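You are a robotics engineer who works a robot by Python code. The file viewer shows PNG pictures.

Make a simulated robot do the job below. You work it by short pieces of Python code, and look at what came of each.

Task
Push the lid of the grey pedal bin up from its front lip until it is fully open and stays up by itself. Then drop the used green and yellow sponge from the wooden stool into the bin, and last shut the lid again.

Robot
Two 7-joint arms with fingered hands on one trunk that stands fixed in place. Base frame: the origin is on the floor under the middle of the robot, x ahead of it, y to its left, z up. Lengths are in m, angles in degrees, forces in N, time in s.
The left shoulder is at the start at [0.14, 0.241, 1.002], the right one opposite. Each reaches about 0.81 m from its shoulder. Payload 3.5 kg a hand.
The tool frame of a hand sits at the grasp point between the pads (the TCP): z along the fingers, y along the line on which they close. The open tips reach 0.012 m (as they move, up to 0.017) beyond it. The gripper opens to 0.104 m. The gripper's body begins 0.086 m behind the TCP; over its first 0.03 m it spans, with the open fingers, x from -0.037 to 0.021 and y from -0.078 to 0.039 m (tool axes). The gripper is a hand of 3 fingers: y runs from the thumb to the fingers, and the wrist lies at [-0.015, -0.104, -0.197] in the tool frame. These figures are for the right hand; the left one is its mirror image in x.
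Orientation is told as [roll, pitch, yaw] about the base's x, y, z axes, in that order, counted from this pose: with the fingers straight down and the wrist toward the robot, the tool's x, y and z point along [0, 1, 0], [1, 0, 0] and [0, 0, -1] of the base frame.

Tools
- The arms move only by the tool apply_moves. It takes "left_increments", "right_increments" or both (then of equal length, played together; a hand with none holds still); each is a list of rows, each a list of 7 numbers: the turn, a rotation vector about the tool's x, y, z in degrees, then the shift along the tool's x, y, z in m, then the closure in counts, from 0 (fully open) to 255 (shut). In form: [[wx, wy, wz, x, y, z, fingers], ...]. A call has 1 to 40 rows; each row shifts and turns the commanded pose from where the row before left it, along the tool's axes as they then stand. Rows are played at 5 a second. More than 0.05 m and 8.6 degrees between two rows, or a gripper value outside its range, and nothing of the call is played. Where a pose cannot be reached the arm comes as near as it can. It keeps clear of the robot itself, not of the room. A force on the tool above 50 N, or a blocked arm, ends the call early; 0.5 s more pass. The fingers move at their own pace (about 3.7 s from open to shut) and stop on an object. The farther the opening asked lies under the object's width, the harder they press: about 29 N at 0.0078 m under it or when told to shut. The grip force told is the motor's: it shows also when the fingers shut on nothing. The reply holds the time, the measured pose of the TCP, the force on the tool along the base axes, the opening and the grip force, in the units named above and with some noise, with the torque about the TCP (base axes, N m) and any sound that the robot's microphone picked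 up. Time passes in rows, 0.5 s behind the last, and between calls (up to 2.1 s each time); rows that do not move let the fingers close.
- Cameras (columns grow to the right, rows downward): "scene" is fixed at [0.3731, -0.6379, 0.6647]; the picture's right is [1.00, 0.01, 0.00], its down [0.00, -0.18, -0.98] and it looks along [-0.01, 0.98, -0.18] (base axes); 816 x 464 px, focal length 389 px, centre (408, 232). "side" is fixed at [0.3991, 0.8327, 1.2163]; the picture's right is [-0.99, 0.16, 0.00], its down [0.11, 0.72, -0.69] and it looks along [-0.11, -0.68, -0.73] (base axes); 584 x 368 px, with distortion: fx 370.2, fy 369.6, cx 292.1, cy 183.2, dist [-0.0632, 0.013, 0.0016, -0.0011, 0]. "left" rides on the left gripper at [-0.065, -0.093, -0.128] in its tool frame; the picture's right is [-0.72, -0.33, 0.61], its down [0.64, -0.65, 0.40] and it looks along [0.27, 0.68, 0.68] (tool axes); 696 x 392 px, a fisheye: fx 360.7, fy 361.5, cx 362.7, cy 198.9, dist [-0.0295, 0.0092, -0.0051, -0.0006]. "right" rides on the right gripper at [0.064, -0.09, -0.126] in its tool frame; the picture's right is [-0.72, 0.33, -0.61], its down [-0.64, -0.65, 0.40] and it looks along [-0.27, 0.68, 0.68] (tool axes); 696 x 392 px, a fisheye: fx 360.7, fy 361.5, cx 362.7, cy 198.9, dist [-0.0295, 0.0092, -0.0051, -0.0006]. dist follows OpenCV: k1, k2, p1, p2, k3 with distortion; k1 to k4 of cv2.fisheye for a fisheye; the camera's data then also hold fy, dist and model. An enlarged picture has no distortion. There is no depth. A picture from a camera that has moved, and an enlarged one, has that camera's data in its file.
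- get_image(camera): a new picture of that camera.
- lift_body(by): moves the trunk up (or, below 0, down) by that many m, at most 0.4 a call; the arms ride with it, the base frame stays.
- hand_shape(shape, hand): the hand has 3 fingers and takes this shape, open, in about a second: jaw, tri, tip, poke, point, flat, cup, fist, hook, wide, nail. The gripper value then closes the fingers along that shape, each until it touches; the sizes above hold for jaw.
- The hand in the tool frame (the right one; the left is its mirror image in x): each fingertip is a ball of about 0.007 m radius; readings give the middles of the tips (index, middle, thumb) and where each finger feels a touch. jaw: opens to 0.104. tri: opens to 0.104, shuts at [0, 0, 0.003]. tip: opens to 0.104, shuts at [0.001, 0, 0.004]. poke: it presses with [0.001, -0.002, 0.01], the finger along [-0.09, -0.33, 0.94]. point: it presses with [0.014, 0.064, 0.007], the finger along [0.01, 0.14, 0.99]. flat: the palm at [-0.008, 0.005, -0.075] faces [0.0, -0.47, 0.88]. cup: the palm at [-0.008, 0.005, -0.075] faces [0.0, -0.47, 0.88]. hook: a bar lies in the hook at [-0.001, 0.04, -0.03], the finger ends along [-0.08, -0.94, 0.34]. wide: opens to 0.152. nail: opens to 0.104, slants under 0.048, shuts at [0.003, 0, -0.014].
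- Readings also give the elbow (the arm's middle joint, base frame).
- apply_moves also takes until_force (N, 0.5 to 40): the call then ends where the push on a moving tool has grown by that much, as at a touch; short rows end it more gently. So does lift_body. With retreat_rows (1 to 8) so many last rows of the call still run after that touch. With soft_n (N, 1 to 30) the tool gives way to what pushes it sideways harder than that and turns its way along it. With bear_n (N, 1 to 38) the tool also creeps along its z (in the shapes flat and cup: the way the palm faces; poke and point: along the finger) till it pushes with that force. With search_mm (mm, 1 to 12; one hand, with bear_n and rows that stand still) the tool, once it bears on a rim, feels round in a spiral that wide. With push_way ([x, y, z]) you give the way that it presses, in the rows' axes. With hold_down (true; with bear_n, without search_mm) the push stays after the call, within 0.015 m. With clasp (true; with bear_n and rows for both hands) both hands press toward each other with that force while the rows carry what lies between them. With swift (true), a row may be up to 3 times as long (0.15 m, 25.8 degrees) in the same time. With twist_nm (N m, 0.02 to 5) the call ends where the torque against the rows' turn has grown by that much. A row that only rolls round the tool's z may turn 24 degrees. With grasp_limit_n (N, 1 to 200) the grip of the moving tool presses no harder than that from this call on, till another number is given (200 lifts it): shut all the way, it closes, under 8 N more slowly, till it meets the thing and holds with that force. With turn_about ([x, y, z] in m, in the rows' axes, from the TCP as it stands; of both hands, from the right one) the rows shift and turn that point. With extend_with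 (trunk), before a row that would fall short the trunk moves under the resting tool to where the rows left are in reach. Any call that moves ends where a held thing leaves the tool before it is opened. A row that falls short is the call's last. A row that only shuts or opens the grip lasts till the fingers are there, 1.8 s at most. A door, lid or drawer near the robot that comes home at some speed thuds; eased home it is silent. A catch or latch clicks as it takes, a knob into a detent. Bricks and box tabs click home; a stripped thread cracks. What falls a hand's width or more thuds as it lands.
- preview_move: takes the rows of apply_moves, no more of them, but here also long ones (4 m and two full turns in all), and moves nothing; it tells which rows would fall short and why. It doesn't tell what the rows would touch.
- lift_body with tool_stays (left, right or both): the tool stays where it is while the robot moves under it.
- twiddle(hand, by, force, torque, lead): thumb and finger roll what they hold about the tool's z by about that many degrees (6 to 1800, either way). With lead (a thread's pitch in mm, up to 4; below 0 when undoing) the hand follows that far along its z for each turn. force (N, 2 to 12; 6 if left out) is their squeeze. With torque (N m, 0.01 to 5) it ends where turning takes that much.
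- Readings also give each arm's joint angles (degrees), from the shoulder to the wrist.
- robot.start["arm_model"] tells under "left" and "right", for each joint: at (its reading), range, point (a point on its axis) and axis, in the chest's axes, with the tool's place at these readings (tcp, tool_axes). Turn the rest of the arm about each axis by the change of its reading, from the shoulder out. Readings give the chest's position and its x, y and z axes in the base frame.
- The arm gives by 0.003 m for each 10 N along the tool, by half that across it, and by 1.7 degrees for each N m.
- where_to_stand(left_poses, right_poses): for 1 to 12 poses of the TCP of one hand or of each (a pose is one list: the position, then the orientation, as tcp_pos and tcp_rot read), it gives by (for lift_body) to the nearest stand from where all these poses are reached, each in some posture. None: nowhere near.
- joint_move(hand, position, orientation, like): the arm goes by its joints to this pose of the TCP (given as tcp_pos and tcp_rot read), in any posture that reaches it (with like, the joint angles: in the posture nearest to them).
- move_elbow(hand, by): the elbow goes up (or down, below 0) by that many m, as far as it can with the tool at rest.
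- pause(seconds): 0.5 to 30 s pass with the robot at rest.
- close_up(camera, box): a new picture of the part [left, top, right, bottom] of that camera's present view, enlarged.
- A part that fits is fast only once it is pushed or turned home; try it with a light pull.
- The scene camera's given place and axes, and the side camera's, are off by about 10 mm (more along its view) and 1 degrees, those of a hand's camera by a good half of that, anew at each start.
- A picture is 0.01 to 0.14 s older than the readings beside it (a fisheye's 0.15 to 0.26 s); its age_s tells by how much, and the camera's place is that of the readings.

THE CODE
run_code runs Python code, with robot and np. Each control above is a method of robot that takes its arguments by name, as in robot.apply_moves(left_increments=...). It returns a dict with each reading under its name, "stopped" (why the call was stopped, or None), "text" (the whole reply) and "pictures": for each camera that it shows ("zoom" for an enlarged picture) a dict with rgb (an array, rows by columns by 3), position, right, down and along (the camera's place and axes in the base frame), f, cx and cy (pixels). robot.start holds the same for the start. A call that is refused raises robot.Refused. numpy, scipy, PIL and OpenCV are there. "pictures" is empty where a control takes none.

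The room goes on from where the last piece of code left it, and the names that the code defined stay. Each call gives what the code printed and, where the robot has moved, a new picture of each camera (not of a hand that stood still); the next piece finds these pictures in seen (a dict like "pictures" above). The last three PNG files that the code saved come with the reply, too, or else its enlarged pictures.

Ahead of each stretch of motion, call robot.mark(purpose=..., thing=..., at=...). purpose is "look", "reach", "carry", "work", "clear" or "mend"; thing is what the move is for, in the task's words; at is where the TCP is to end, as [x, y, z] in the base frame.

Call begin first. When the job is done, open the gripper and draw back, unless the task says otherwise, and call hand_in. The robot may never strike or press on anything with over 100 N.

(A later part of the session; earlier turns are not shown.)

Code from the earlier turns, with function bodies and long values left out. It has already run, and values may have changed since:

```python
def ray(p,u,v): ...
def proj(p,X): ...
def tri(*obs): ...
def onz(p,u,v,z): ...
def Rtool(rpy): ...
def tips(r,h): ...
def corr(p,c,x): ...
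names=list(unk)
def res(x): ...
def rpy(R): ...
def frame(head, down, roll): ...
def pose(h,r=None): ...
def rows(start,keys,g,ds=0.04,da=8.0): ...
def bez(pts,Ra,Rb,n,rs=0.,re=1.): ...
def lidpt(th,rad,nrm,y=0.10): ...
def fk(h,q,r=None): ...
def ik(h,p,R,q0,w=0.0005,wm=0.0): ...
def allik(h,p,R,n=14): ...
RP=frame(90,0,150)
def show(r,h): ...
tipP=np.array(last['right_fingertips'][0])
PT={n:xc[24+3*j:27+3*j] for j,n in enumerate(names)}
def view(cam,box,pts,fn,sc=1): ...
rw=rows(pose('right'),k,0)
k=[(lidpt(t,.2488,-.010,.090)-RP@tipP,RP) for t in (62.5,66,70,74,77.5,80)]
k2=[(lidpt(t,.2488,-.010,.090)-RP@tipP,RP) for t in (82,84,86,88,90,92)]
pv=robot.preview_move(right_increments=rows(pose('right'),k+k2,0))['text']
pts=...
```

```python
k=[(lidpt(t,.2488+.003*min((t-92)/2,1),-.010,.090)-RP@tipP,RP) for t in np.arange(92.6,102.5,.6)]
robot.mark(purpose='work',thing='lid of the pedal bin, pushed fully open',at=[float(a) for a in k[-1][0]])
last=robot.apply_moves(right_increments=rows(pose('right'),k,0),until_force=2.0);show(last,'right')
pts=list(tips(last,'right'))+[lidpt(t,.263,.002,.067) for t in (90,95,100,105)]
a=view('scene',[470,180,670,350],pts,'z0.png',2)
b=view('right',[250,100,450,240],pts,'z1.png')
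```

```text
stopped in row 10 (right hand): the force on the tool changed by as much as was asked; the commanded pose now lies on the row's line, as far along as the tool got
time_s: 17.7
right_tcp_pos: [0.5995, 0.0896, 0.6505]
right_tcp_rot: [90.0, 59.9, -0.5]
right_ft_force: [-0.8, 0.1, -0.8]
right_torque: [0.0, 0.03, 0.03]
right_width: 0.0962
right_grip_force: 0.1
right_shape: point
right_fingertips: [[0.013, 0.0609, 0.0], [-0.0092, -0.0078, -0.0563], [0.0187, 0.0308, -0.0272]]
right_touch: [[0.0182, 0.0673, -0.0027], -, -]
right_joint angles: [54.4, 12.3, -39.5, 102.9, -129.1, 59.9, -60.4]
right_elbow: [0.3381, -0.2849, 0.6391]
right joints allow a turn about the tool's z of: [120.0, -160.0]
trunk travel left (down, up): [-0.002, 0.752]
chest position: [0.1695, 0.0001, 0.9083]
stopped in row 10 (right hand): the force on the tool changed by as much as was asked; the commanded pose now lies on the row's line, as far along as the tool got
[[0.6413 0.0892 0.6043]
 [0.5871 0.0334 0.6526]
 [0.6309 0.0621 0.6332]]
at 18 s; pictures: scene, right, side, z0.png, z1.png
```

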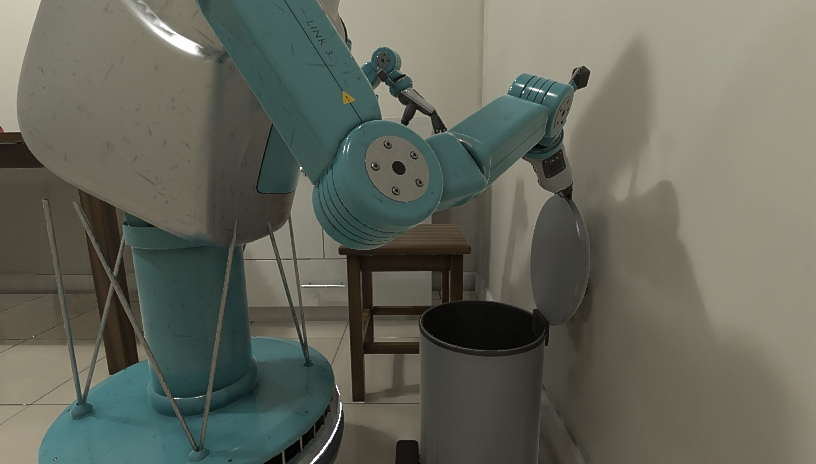

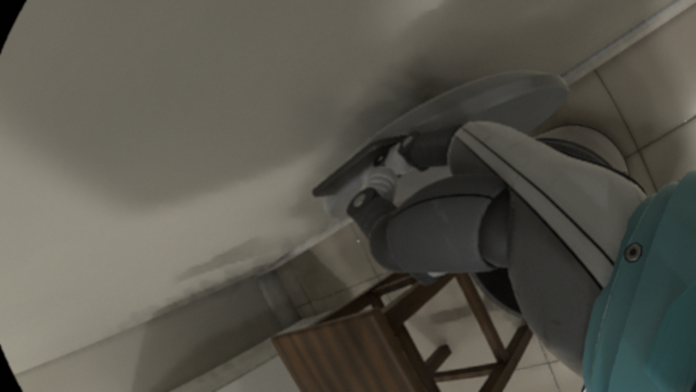

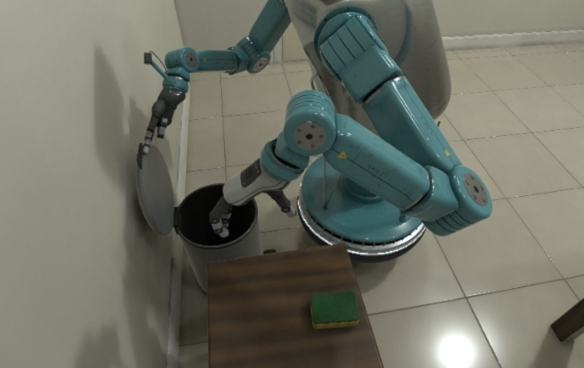

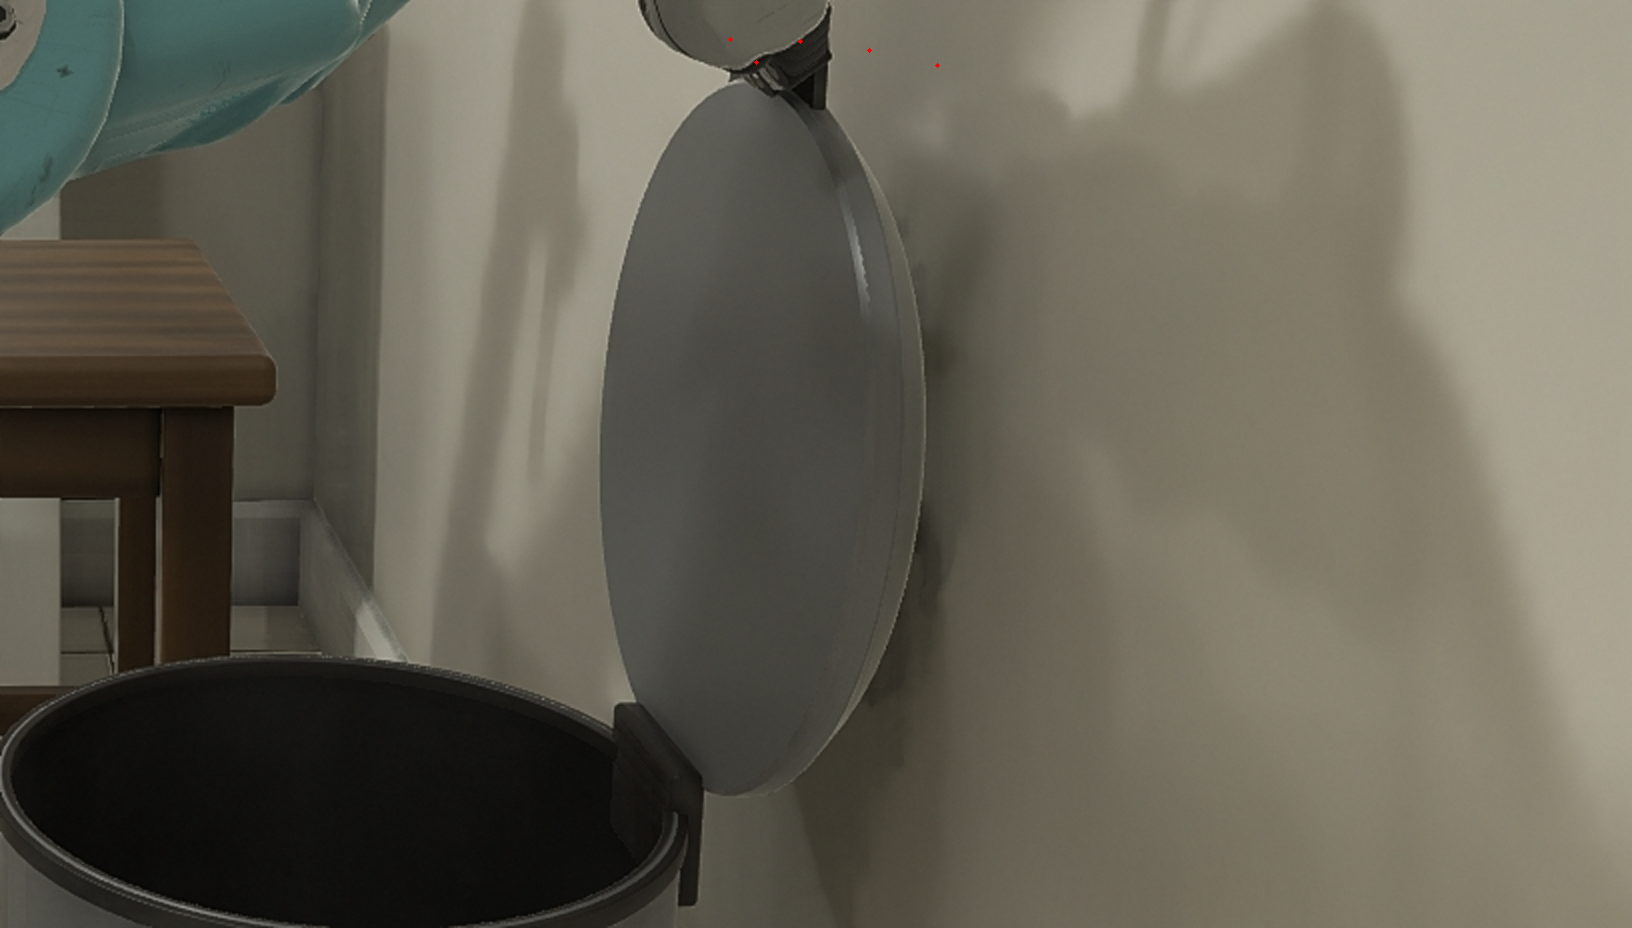

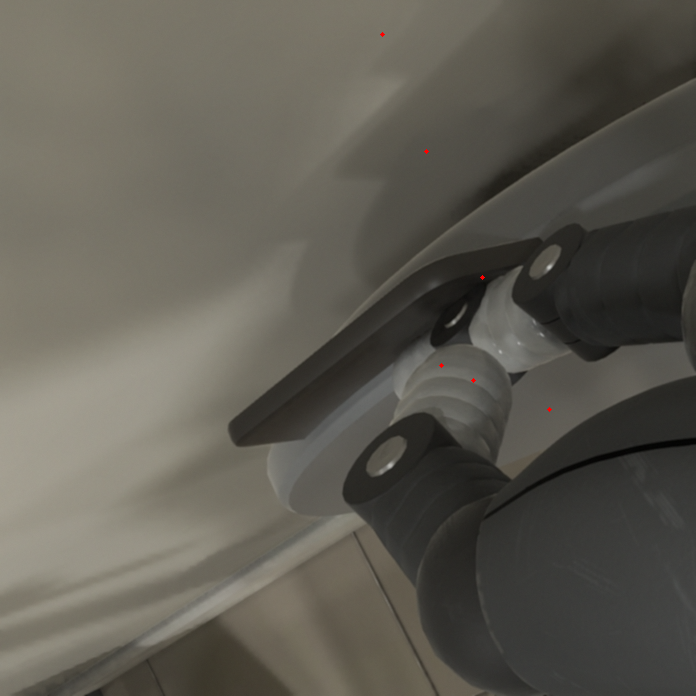

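```python
last=robot.pause(seconds=0.6);show(last,'right')
for yaw in (-95,85):
    for t in ([.253,.505,.466],[.253,.505,.55],[.49,.1,.38]):
        print(yaw,t);print(allik('left',np.array(t),Rtool([0,0,yaw]),10))
print(last['left_joint angles'])
```

```text
None
time_s: 18.3
right_tcp_pos: [0.5992, 0.0897, 0.6507]
right_tcp_rot: [90.0, 59.9, -0.4]
right_ft_force: [-1.7, 0.0, -0.4]
right_mean force: [-0.98, -0.15, 0.41]
right_torque: [0.0, 0.07, 0.0]
right_width: 0.0002
right_grip_force: 0.0
right_shape: point
right_fingertips: [[0.0133, 0.0617, 0.0011], [-0.0092, -0.0078, -0.0563], [0.0187, 0.0308, -0.0272]]
right_touch: [[0.0184, 0.0675, 0.0001], -, -]
right_joint angles: [54.3, 12.4, -39.5, 103.0, -129.1, 59.9, -60.3]
right_elbow: [0.3381, -0.2849, 0.6391]
trunk travel left (down, up): [-0.002, 0.752]
chest position: [0.1694, 0.0001, 0.9084]
[[0.6417 0.0905 0.604 ]
 [0.5869 0.0335 0.6528]
 [0.6306 0.0623 0.6334]]
-95 [0.253, 0.505, 0.466]
[[ -17.   42.   42.   92.   87. -100. -124.    5.   46.   73.]
 [ 127.  112. -143.   92.  -58.   66.   47.   10.   53.   86.]
 [ -39.   60.   35.   92.  -70.   75.   52.    7.   51.   83.]
 [ -20.   44.   40.   92.  -89.   96.   56.    5.   46.   75.]
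 [  94.   26.  126.   92.   89.   95.  -41.   42.   40.   78.]]
-95 [0.253, 0.505, 0.55]
[[ -30.   46.   55.  103.  100. -102. -116.    3.   47.   78.]
 [ 110.  119. -117.  103.  -58.   75.   54.    6.   52.   90.]
 [ -34.   48.   55.  103.  -78.   99.   63.    3.   48.   80.]
 [ -40.   51.   55.  103.  -74.   94.   62.    3.   49.   82.]
 [ 106.   26.  115.  103.   78.   99.  -47.   44.   40.   83.]]
-95 [0.49, 0.1, 0.38]
[[ 107.   20. -147.   87. -158.  -10. -138.   47.   33.   82.]
 [ 107.   20. -147.   87. -158.  -10. -138.   47.   33.   82.]
 [ 107.   20. -147.   87. -160.  -10. -137.   47.   33.   82.]
 [ 107.   21. -146.   87. -163.  -10. -134.   47.   33.   82.]
 [  35.   11.  -20.   87.   49.  -81.  -79.   25.   29.   61.]
 [  90.   34. -115.   87.  -74.   23.  117.   41.   39.   76.]
 [  56.   33.  -63.   87. -105.   53.  117.   32.   38.   67.]]
85 [0.253, 0.505, 0.466]
[[ -38.  108.  -24.  132.    6.  -71. -172.   27.   53.   91.]
 [ -58.   65.   21.  132.    3.  -75.  141.    7.   52.   86.]
 [  81.  -13.  130.  132.   -1.  -65.  -58.   41.   20.   70.]]
85 [0.253, 0.505, 0.55]
[]
85 [0.49, 0.1, 0.38]
[[  88.    2. -119.   77. -120.   95.   -4.   44.   23.   74.]
 [  69.    7.  -91.   77. -148.  110.  -19.   39.   25.   67.]
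 [  64.    7.  -83.   77. -157.  112.  -24.   37.   25.   66.]
 [  39.   -6.  -44.   77.  153.  111.  -57.   26.   19.   61.]
 [  30.  -19.  -24.   77.  129.  100.  -71.   22.   13.   62.]]
[-13.9, 49.3, 68.4, 143.8, 76.8, -94.2, 14.7]
at 18 s; pictures: scene, right, side
```

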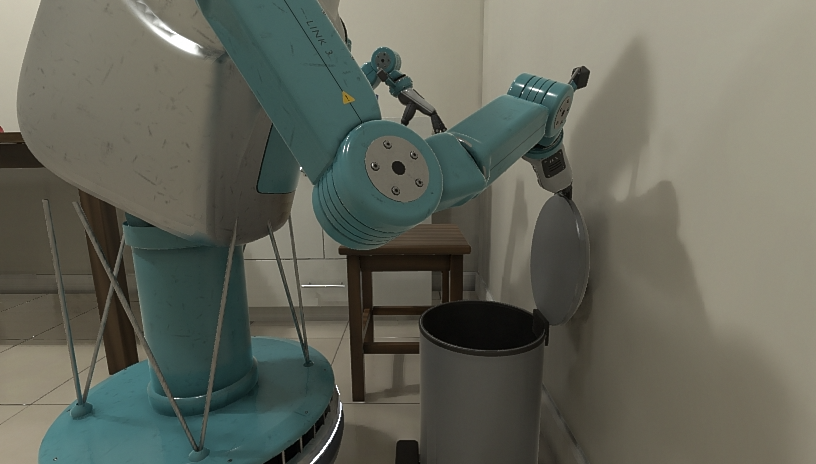

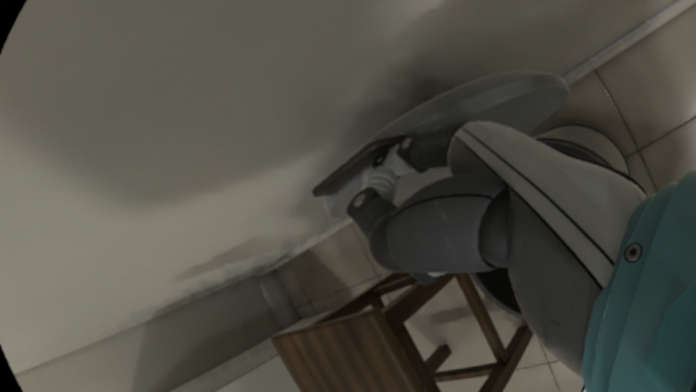

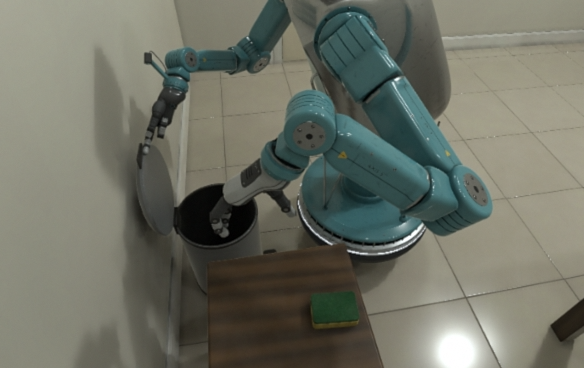

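```python
k=[(lidpt(t,.2515,-.010,.088)-RP@tipP,RP) for t in (94,88,81,75,71)]
rw=rows(pose('right'),k,0)
RL=Rtool([0,0,-95.1])
SP=np.mean([PT[n] for n in names if n.startswith('sp')],0);print(SP)
st=pose('left');preL=np.array([SP[0],SP[1],.525])
kl=bez([st[0],[.30,.50,.63],preL+[0,0,.05],preL],st[1],RL,13)
rl=rows(st,kl,0,da=8.5)
pv=robot.preview_move(right_increments=rw)['text'];pl=robot.preview_move(left_increments=rows(st,kl+[(preL-[0,0,.055],RL)],0,da=8.5))['text'];print(pv,pl)
if pv.startswith('every'):
    robot.mark(purpose='clear',thing='lid of the pedal bin',at=[float(a) for a in k[-1][0]])
    last=robot.apply_moves(right_increments=rw);show(last,'right')
    if pl.startswith('every'):
        robot.mark(purpose='reach',thing='green and yellow sponge',at=[float(SP[0]),float(SP[1]),.473])
        last=robot.apply_moves(left_increments=rl);show(last,'left')
        pts=list(tips(last,'left'))+[PT[n] for n in names if n.startswith('sp')]
        a=view('scene',[320,170,440,250],pts,'z0.png')
        b=view('side',[270,250,400,360],pts,'z1.png')
```

```text
[0.2526 0.5047 0.4826]
every row is in reach
right fingertips at the last pose, as now bent (base frame): [[0.531, 0.088, 0.584], [0.477, 0.03, 0.633], [0.52, 0.06, 0.613]] every row is in reach
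left fingertips at the last pose, as now bent (base frame): [[0.241, 0.449, 0.467], [0.258, 0.447, 0.466], [0.258, 0.565, 0.469]]
None
time_s: 19.8
right_tcp_pos: [0.488, 0.0875, 0.631]
right_tcp_rot: [90.0, 59.9, 0.0]
right_ft_force: [-0.7, 0.0, -0.2]
right_torque: [0.02, -0.01, -0.02]
right_width: 0.0002
right_grip_force: 0.1
right_shape: point
right_fingertips: [[0.0128, 0.0623, -0.0001], [-0.0092, -0.0078, -0.0563], [0.0187, 0.0308, -0.0272]]
right_joint angles: [38.4, 17.8, -44.1, 123.2, -142.3, 59.7, -52.1]
right_elbow: [0.2614, -0.3137, 0.6142]
right joints allow a turn about the tool's z of: [280.0, -180.0]
trunk travel left (down, up): [-0.002, 0.752]
chest position: [0.1695, 0.0001, 0.9083]
[[0.5303 0.0874 0.5835]
 [0.4761 0.0312 0.6331]
 [0.5196 0.0603 0.6137]]
None
time_s: 22.9
left_tcp_pos: [0.2533, 0.5075, 0.526]
left_tcp_rot: [-0.2, 0.1, -95.6]
left_ft_force: [0.0, -0.3, 0.1]
left_torque: [0.04, 0.01, 0.03]
left_width: 0.1036
left_grip_force: 0.1
left_shape: jaw
left_fingertips: [[-0.0066, 0.0585, 0.0034], [0.0108, 0.0589, 0.0041], [0.0, -0.0594, 0.0023]]
left_joint angles: [-29.0, 47.2, 50.1, 99.5, 97.9, -99.1, -119.3]
left_elbow: [0.0346, 0.4752, 0.7838]
left joints allow a turn about the tool's z of: [100.0, -140.0]
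trunk travel left (down, up): [-0.002, 0.752]
chest position: [0.1692, 0.0001, 0.9089]
[[0.241  0.4499 0.5225]
 [0.2583 0.4478 0.5218]
 [0.2591 0.5666 0.5238]]
at 23 s; pictures: scene, right, left, side, z0.png, z1.png
```

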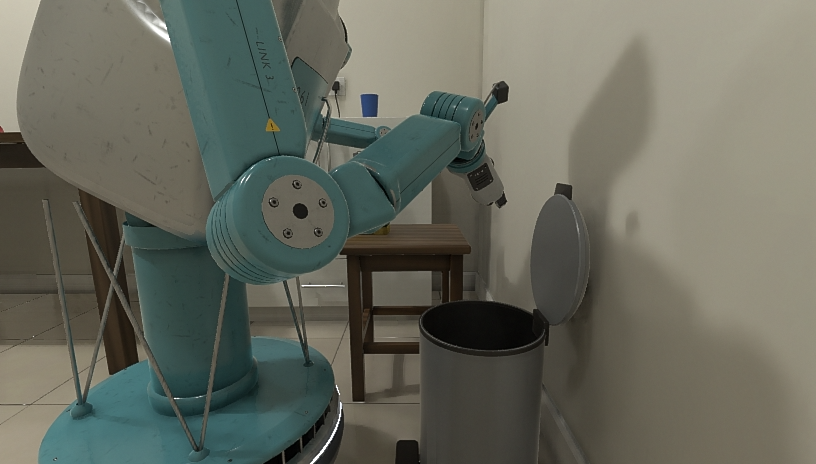

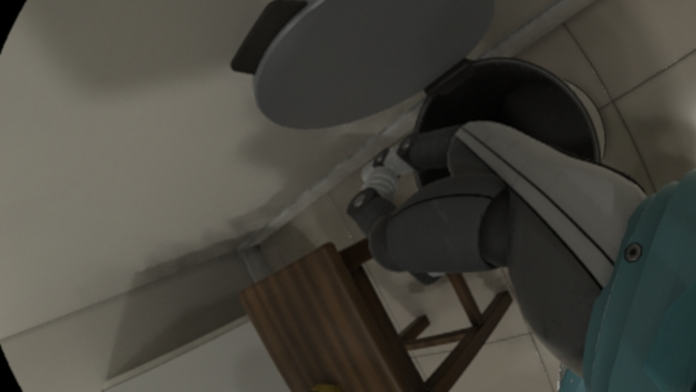

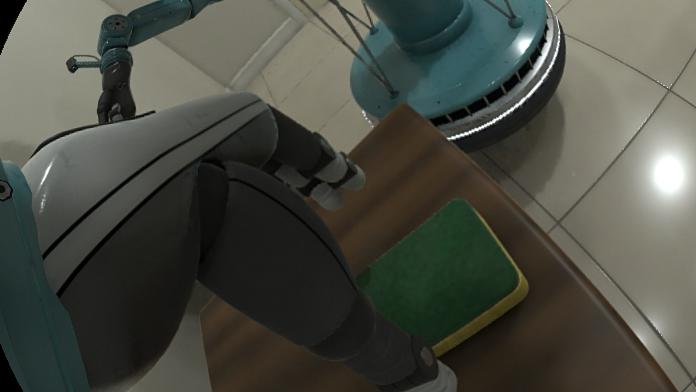

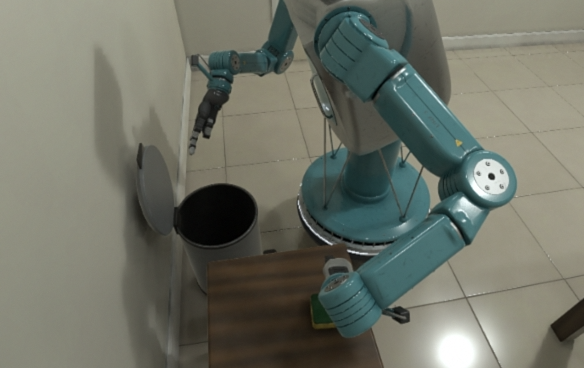

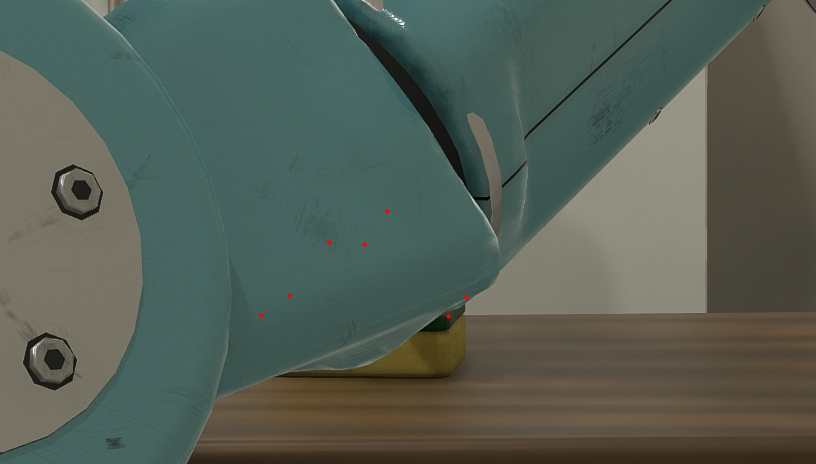

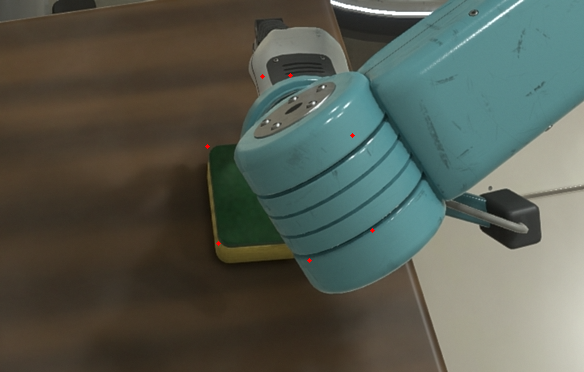

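```python
pl_=seen['left']
c1,c2=onz(pl_,462,194,.4826),onz(pl_,524,282,.4826)
print(c1,PT['sp--'],c2,PT['sp-+'])
err=((c1-PT['sp--'])+(c2-PT['sp-+']))/2;print(err)
if np.linalg.norm(err)<.012:
    G=np.array([SP[0],SP[1]+err[1]*.3,.474])
    k=[(G+[0,0,.03],RL,10),(G+[0,0,.012],RL,20),(G+[0,0,.003],RL,30),(G,RL,40),(G,RL,255),(G,RL,255),(G,RL,255)]
    robot.mark(purpose='reach',thing='green and yellow sponge',at=[float(a) for a in G])
    last=robot.apply_moves(left_increments=rows(pose('left'),k,0),grasp_limit_n=8);show(last,'left')
```

```text
[0.1954 0.4847 0.4826] [0.2028 0.4777 0.4827] [0.2024 0.5498 0.4826] [0.2085 0.5402 0.4831]
[-0.0068  0.0083 -0.0003]
None
time_s: 28.7
left_tcp_pos: [0.2516, 0.506, 0.474]
left_tcp_rot: [-0.2, 0.1, -95.1]
left_ft_force: [0.7, -1.6, 1.6]
left_mean force: [-0.14, -0.06, 1.26]
left_torque: [-0.01, -0.05, 0.01]
left_width: 0.0195
left_grip_force: 7.8
left_shape: jaw
left_fingertips: [[-0.0067, 0.004, 0.004], [0.0111, 0.0058, 0.0052], [-0.0004, -0.0376, 0.0035]]
left_joint angles: [-23.7, 47.0, 40.3, 92.7, 94.1, -93.6, -123.8]
left_elbow: [0.0497, 0.4736, 0.7619]
left joints allow a turn about the tool's z of: [110.0, -130.0]
trunk travel left (down, up): [-0.002, 0.752]
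chest position: [0.1692, -0.0, 0.9089]
[[0.2446 0.5026 0.47  ]
 [0.2621 0.4992 0.4688]
 [0.2545 0.5435 0.4706]]
at 29 s; pictures: scene, left, side
```

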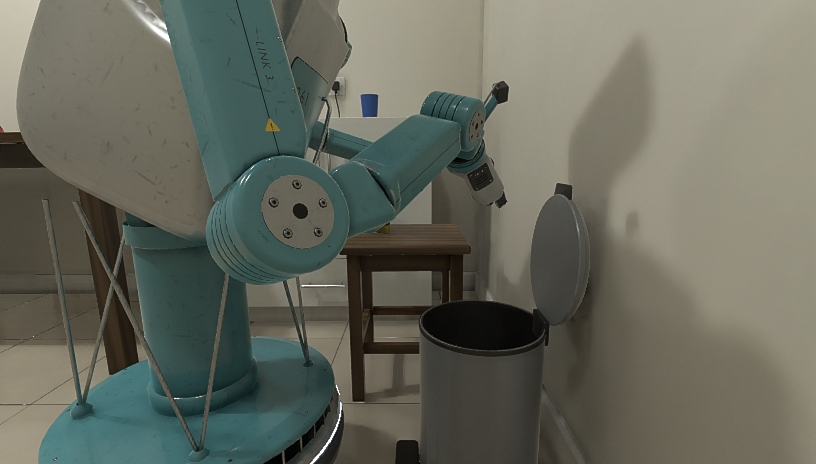

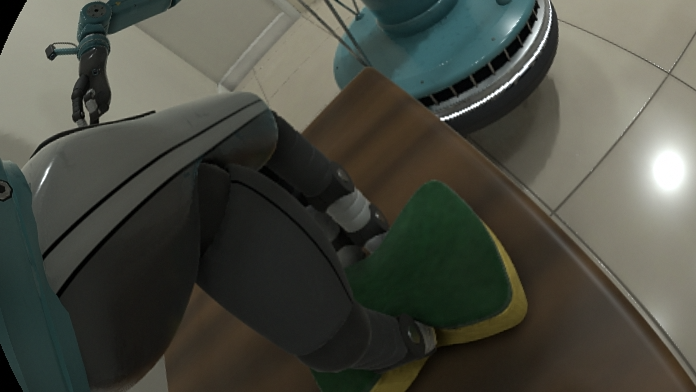

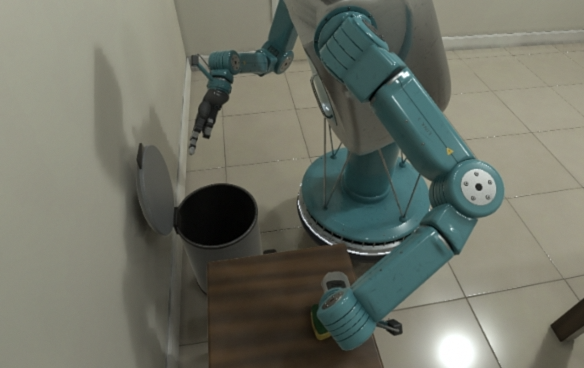

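```python
RD=Rtool([0,0,-80]);DP=np.array([.495,.098,.36])
st=pose('left')
k=bez([st[0],st[0]+[0,0,.085],[.41,.31,.53],[.495,.125,.45],DP],st[1],RD,18)
k=[(st[0]+[0,0,.008],st[1])]+k
LS=[((0.015,-.104,-.197),.055),((0.01,-.05,-.155),.045),((0,-.01,-.125),.035),((0,.03,-.095),.03),((0,.05,-.05),.028),((0,.03,0),.03),((-.065,-.093,-.128),.025),((0,-.04,-.05),.02),((0,-.05,0),.02)]
RS=[((-0.015,-.104,-.197),.055),((-0.01,-.05,-.155),.045),((0,-.01,-.125),.035),((0,.03,-.095),.03),((0.014,.055,-.05),.012),((0.014,.062,0),.008),((.064,-.09,-.126),.025),((0.015,-.02,-.04),.02),((.018,.015,-.024),.012),((-.015,.02,-.04),.018)]
def clear(pl,pr,LS=LS):
    return min(np.linalg.norm(pl[0]+pl[1]@np.array(a)-pr[0]-pr[1]@np.array(b))-ra-rb for a,ra in LS for b,rb in RS)
for p in k:print(p[0],round(clear(p,pose('right')),3))
rl=rows(st,k,255);pl=robot.preview_move(left_increments=rl)['text'];print(len(rl),pl)
if pl.startswith('every') and min(clear(p,pose('right')) for p in k)>.035:
    robot.mark(purpose='carry',thing='green and yellow sponge',at=[float(a) for a in DP])
    last=robot.apply_moves(left_increments=rl);show(last,'left')
```

```text
[0.2516 0.506  0.482 ] 0.432
[0.2595 0.4959 0.5005] 0.417
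[0.276  0.4743 0.5139] 0.389
[0.2938 0.4502 0.5195] 0.358
[0.3115 0.4254 0.5211] 0.327
[0.329  0.4004 0.52  ] 0.297
[0.346  0.3752 0.5171] 0.266
[0.3626 0.3501 0.5125] 0.236
[0.3788 0.3249 0.5067] 0.206
[0.3945 0.2997 0.4996] 0.178
[0.4097 0.2746 0.4912] 0.151
[0.4244 0.2496 0.4817] 0.126
[0.4384 0.2248 0.4708] 0.104
[0.4517 0.2002 0.4585] 0.079
[0.4641 0.1761 0.4444] 0.06
[0.4753 0.1528 0.4283] 0.05
[0.4849 0.1308 0.4095] 0.044
[0.4921 0.1115 0.387 ] 0.041
[0.495 0.098 0.36 ] 0.046
19 every row is in reach
left fingertips at the last pose, as now bent (base frame): [[0.493, 0.094, 0.358], [0.51, 0.095, 0.357], [0.491, 0.135, 0.359]]
None
time_s: 33.0
left_tcp_pos: [0.4999, 0.0996, 0.3628]
left_tcp_rot: [0.4, 0.0, -79.8]
left_ft_force: [0.0, -0.1, 0.4]
left_torque: [0.03, -0.03, -0.01]
left_width: 0.011
left_grip_force: 8.6
left_shape: jaw
left_fingertips: [[-0.0048, -0.0001, 0.0036], [0.0112, 0.0025, 0.0053], [-0.0002, -0.0353, 0.0036]]
left_joint angles: [35.0, 18.5, -30.0, 87.1, 51.7, -63.3, -61.9]
left_elbow: [0.2473, 0.3228, 0.6128]
left joints allow a turn about the tool's z of: [90.0, -60.0]
trunk travel left (down, up): [-0.002, 0.752]
chest position: [0.1692, 0.0001, 0.9089]
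[[0.4952 0.0989 0.3592]
 [0.5114 0.0991 0.3576]
 [0.4935 0.1343 0.3592]]
at 33 s; pictures: scene, left, side
```

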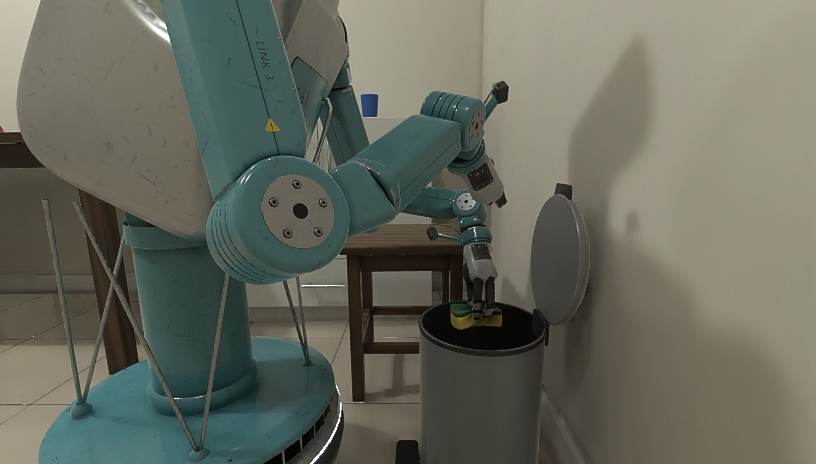

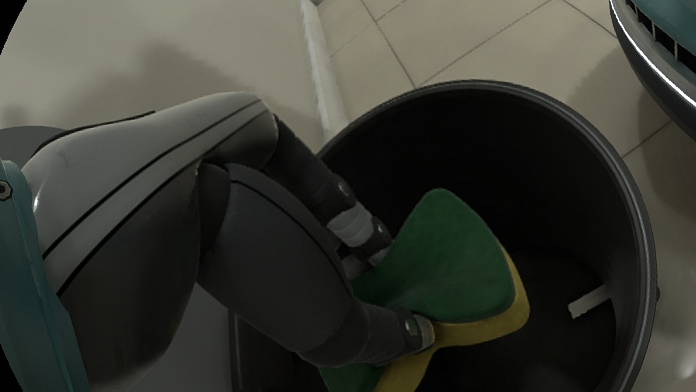

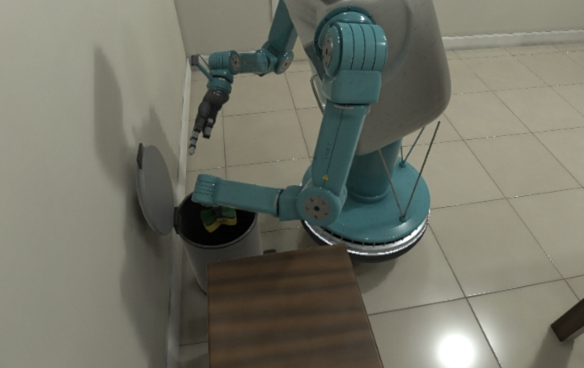

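```python
robot.mark(purpose='clear',thing='green and yellow sponge',at=[float(a) for a in last['left_tcp_pos']])
last=robot.apply_moves(left_increments=[[0,0,0,0,0,0,0]]*5);show(last,'left')
pts=[lidpt(97,.266,.002,y) for y in (.067,.134)]
a=view('scene',[470,170,670,350],pts,'z0.png',2)
b=view('side',[110,125,270,255],pts,'z1.png',2)
```

```text
None
time_s: 35.2
left_tcp_pos: [0.4999, 0.0998, 0.3633]
left_tcp_rot: [0.5, -0.1, -79.8]
left_ft_force: [0.0, -0.9, -0.4]
left_mean force: [-0.14, -0.02, 0.02]
left_torque: [0.0, 0.04, -0.01]
left_width: 0.0959
left_grip_force: 0.0
left_shape: jaw
left_fingertips: [[-0.0059, 0.059, 0.0027], [0.0111, 0.0603, 0.0038], [-0.0004, -0.0605, 0.0009]]
left_joint angles: [34.9, 18.6, -29.9, 87.3, 51.7, -63.3, -61.9]
left_elbow: [0.2475, 0.32, 0.6123]
left joints allow a turn about the tool's z of: [90.0, -60.0]
trunk travel left (down, up): [-0.002, 0.752]
chest position: [0.1692, 0.0001, 0.9089]
heard: thud
[[0.5046 0.0407 0.3607]
 [0.5215 0.0424 0.3597]
 [0.4888 0.1593 0.3623]]
at 37 s; pictures: scene, left, side, z0.png, z1.png
```

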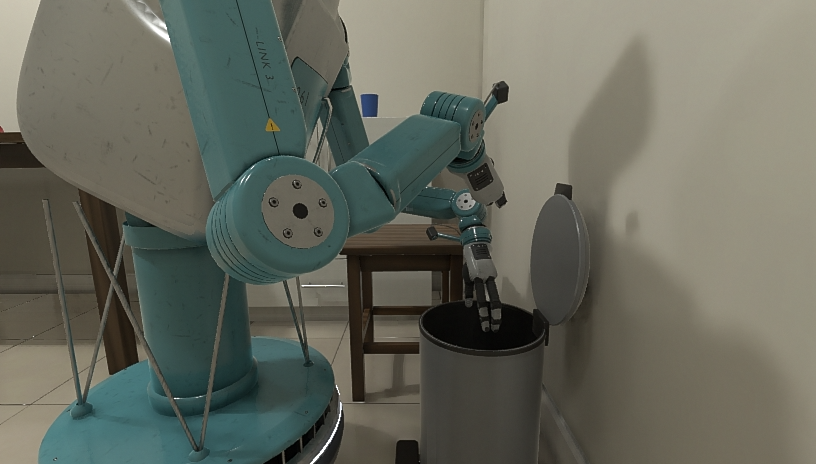

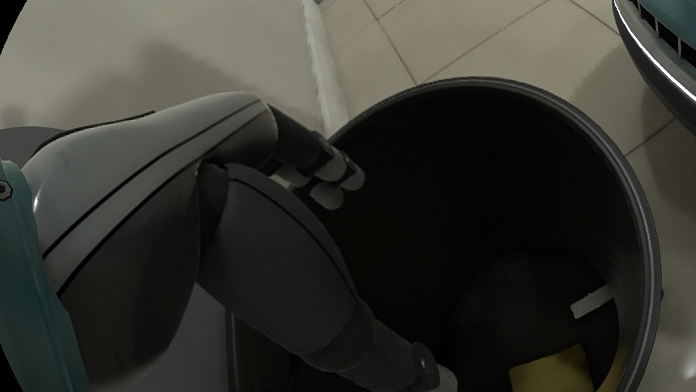

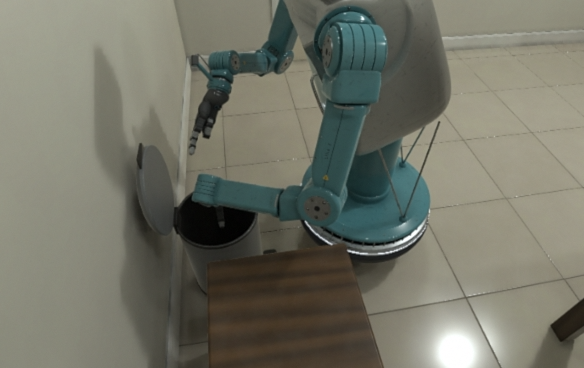

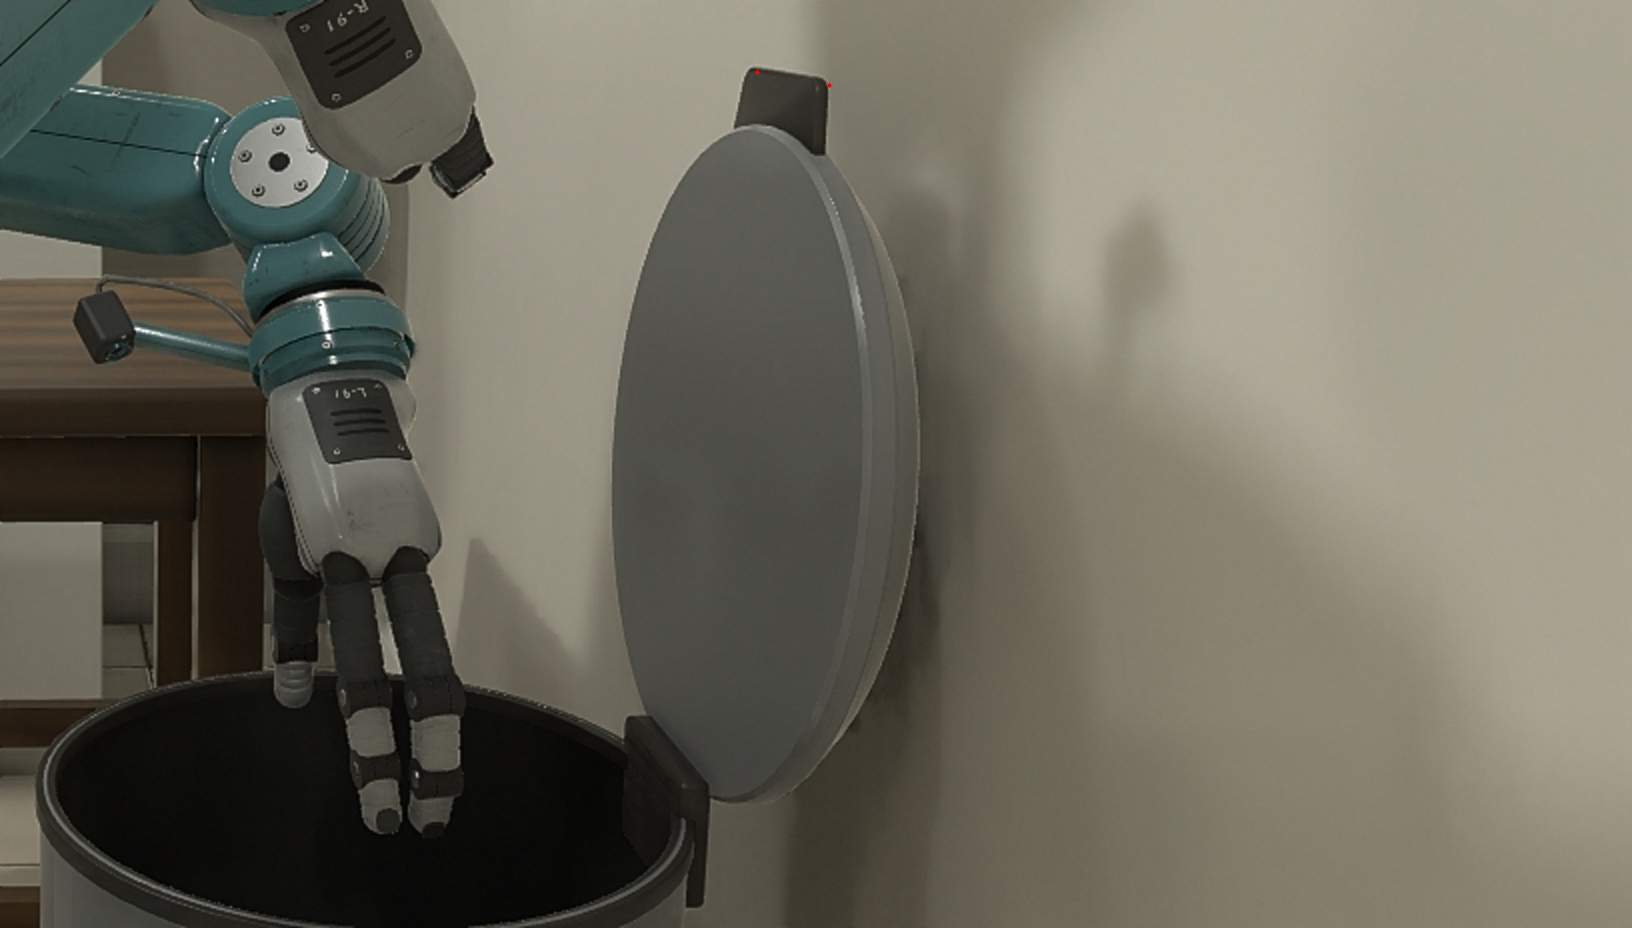

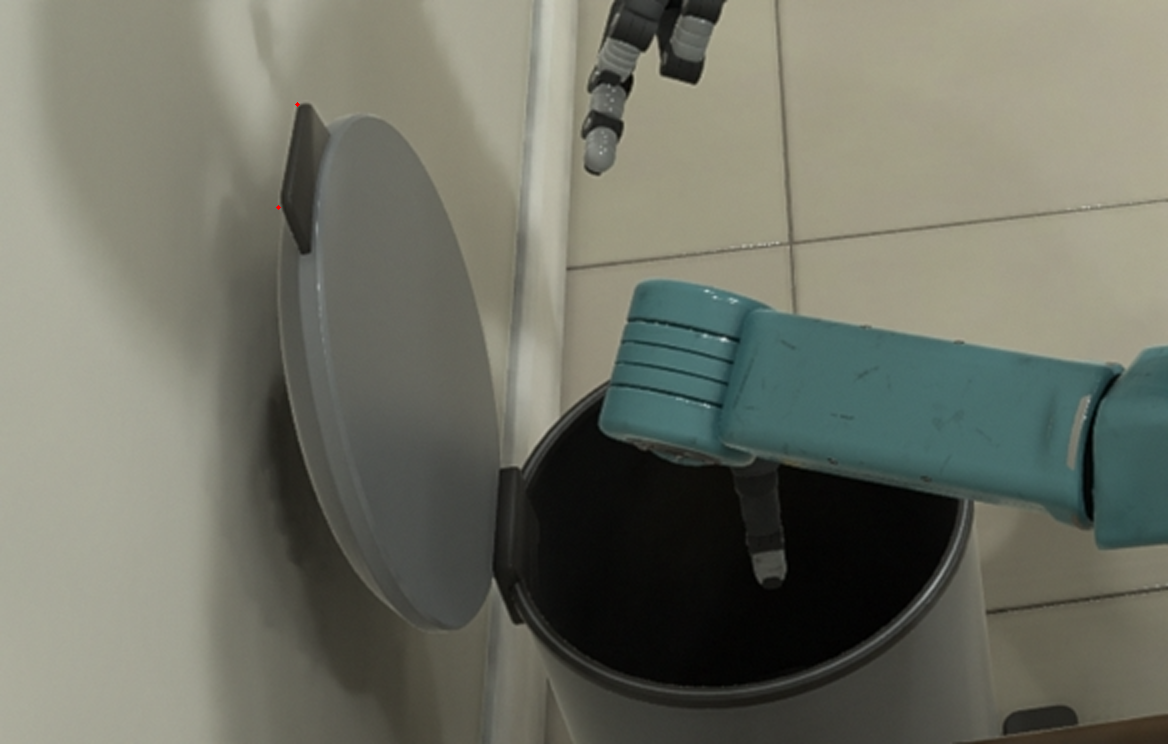

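```python
def yz(y,z):
    z=np.array(z,float);z/=np.linalg.norm(z);y=np.array(y,float);y-=z*(y@z);y/=np.linalg.norm(y);return np.stack([np.cross(y,z),y,z],1)
RH=yz([.93,-.2,.32],[.22,-.42,-.88]);print(RH.T,rpy(RH))
tipL=np.array([-.0063,.0588,.003])
LO=[((0.015,-.104,-.197),.055),((0.01,-.05,-.155),.045),((0,-.01,-.125),.035),((0,.03,-.095),.03),((.017,.063,-.047),.012),((-.012,.055,-.047),.012),((.014,.066,-.016),.011),((-.009,.063,-.016),.011),((.011,.06,.004),.008),(tuple(tipL),.008),((-.065,-.093,-.128),.025),((0,-.042,-.07),.018),((0,-.053,-.03),.012),((0,-.06,0),.009)]
st=pose('left');t0=st[0]+st[1]@tipL
kt=bez([t0,[.505,.15,.42],[.54,.27,.57],[.645,.22,.625],[.66,.165,.622]],st[1],RH,15,.1,.95)
k=[(p-R@tipL,R) for p,R in kt]
k2=[(np.array(t)-RH@tipL,RH) for t in ([.666,.145,.613],[.666,.123,.606])]+[(lidpt(t,.2565,.009,.123)-RH@tipL,RH) for t in (95,90,85,80,76,73)]
for p,R in k+k2:print(p+R@tipL,round(clear((p,R),pose('right'),LO),3),'wall',round(.697-max((p+R@np.array(a))[0]+ra for a,ra in LO),3),'thumb',p+R@np.array([0,-.06,0]))
pl=robot.preview_move(left_increments=rows(st,k+k2,0,ds=.048))['text'];print(pl)
if pl.startswith('every') and min(clear(p,pose('right'),LO) for p in k)>.035:
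    robot.mark(purpose='reach',thing='lid of the pedal bin',at=[float(a) for a in k[-1][0]])
    last=robot.apply_moves(left_increments=rows(st,k,0,ds=.048));show(last,'left')
    pts=list(tips(last,'left'))
    a=view('scene',[470,130,630,230],pts,'z0.png')
    b=view('side',[100,110,230,200],pts,'z1.png',2)
```

```text
[[ 0.3094  0.8859 -0.3455]
 [ 0.9251 -0.1963  0.325 ]
 [ 0.2201 -0.4202 -0.8804]] [-21.4272 -18.9649 -11.9827]
[0.5049 0.0642 0.3745] 0.053 wall 0.147 thumb [0.4901 0.1822 0.3774]
[0.5069 0.0864 0.3904] 0.06 wall 0.152 thumb [0.487  0.2037 0.3908]
[0.51   0.1074 0.4076] 0.063 wall 0.152 thumb [0.4801 0.2225 0.4034]
[0.5143 0.1273 0.4259] 0.066 wall 0.148 thumb [0.4746 0.2391 0.4171]
[0.5199 0.1459 0.4451] 0.074 wall 0.143 thumb [0.4708 0.2535 0.432 ]
[0.5269 0.1631 0.4652] 0.087 wall 0.138 thumb [0.4687 0.2655 0.448 ]
[0.5355 0.1787 0.4859] 0.093 wall 0.13 thumb [0.4686 0.2749 0.4649]
[0.5458 0.1923 0.5073] 0.1 wall 0.121 thumb [0.4709 0.2815 0.4827]
[0.5581 0.2035 0.529 ] 0.106 wall 0.11 thumb [0.4758 0.2849 0.5012]
[0.5726 0.2115 0.5507] 0.114 wall 0.097 thumb [0.4836 0.2843 0.5201]
[0.5894 0.2152 0.5719] 0.123 wall 0.082 thumb [0.4944 0.2788 0.5388]
[0.6084 0.2135 0.5914] 0.132 wall 0.065 thumb [0.5082 0.2673 0.5563]
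[0.6284 0.2049 0.6077] 0.138 wall 0.046 thumb [0.524  0.2484 0.571 ]
[0.6472 0.1886 0.6187] 0.117 wall 0.03 thumb [0.5393 0.2215 0.5808]
[0.66  0.165 0.622] 0.093 wall 0.017 thumb [0.5514 0.1952 0.5839]
[0.666 0.145 0.613] 0.075 wall 0.011 thumb [0.5574 0.1752 0.5749]
[0.666 0.123 0.606] 0.055 wall 0.011 thumb [0.5574 0.1532 0.5679]
[0.6533 0.123  0.6057] 0.052 wall 0.024 thumb [0.5447 0.1532 0.5676]
[0.631  0.123  0.6075] 0.051 wall 0.046 thumb [0.5224 0.1532 0.5694]
[0.6086 0.123  0.6073] 0.057 wall 0.069 thumb [0.5    0.1532 0.5692]
[0.5863 0.123  0.6052] 0.053 wall 0.091 thumb [0.4777 0.1532 0.567 ]
[0.5687 0.123  0.6021] 0.038 wall 0.109 thumb [0.4601 0.1532 0.5639]
[0.5556 0.123  0.5989] 0.029 wall 0.122 thumb [0.447  0.1532 0.5608]
every row is in reach
left fingertips at the last pose, as now bent (base frame): [[0.555, 0.123, 0.597], [0.561, 0.137, 0.591], [0.446, 0.152, 0.559]]
None
time_s: 42.1
left_tcp_pos: [0.6052, 0.1809, 0.6042]
left_tcp_rot: [-21.8, -18.7, -11.8]
left_ft_force: [-0.1, -0.7, -1.0]
left_torque: [0.0, -0.02, -0.02]
left_width: 0.0959
left_grip_force: 0.0
left_shape: jaw
left_fingertips: [[-0.0059, 0.059, 0.0027], [0.0111, 0.0603, 0.0038], [-0.0004, -0.0605, 0.0009]]
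left_joint angles: [29.3, 18.9, 0.3, 122.5, 41.5, -65.4, 5.2]
left_elbow: [0.2217, 0.3379, 0.6126]
left joints allow a turn about the tool's z of: [200.0, -100.0]
trunk travel left (down, up): [-0.002, 0.752]
chest position: [0.1699, 0.0012, 0.9085]
[[0.6587 0.1631 0.6228]
 [0.6653 0.1774 0.6163]
 [0.5492 0.1919 0.5842]]
at 43 s; pictures: scene, left, side, z0.png, z1.png
```

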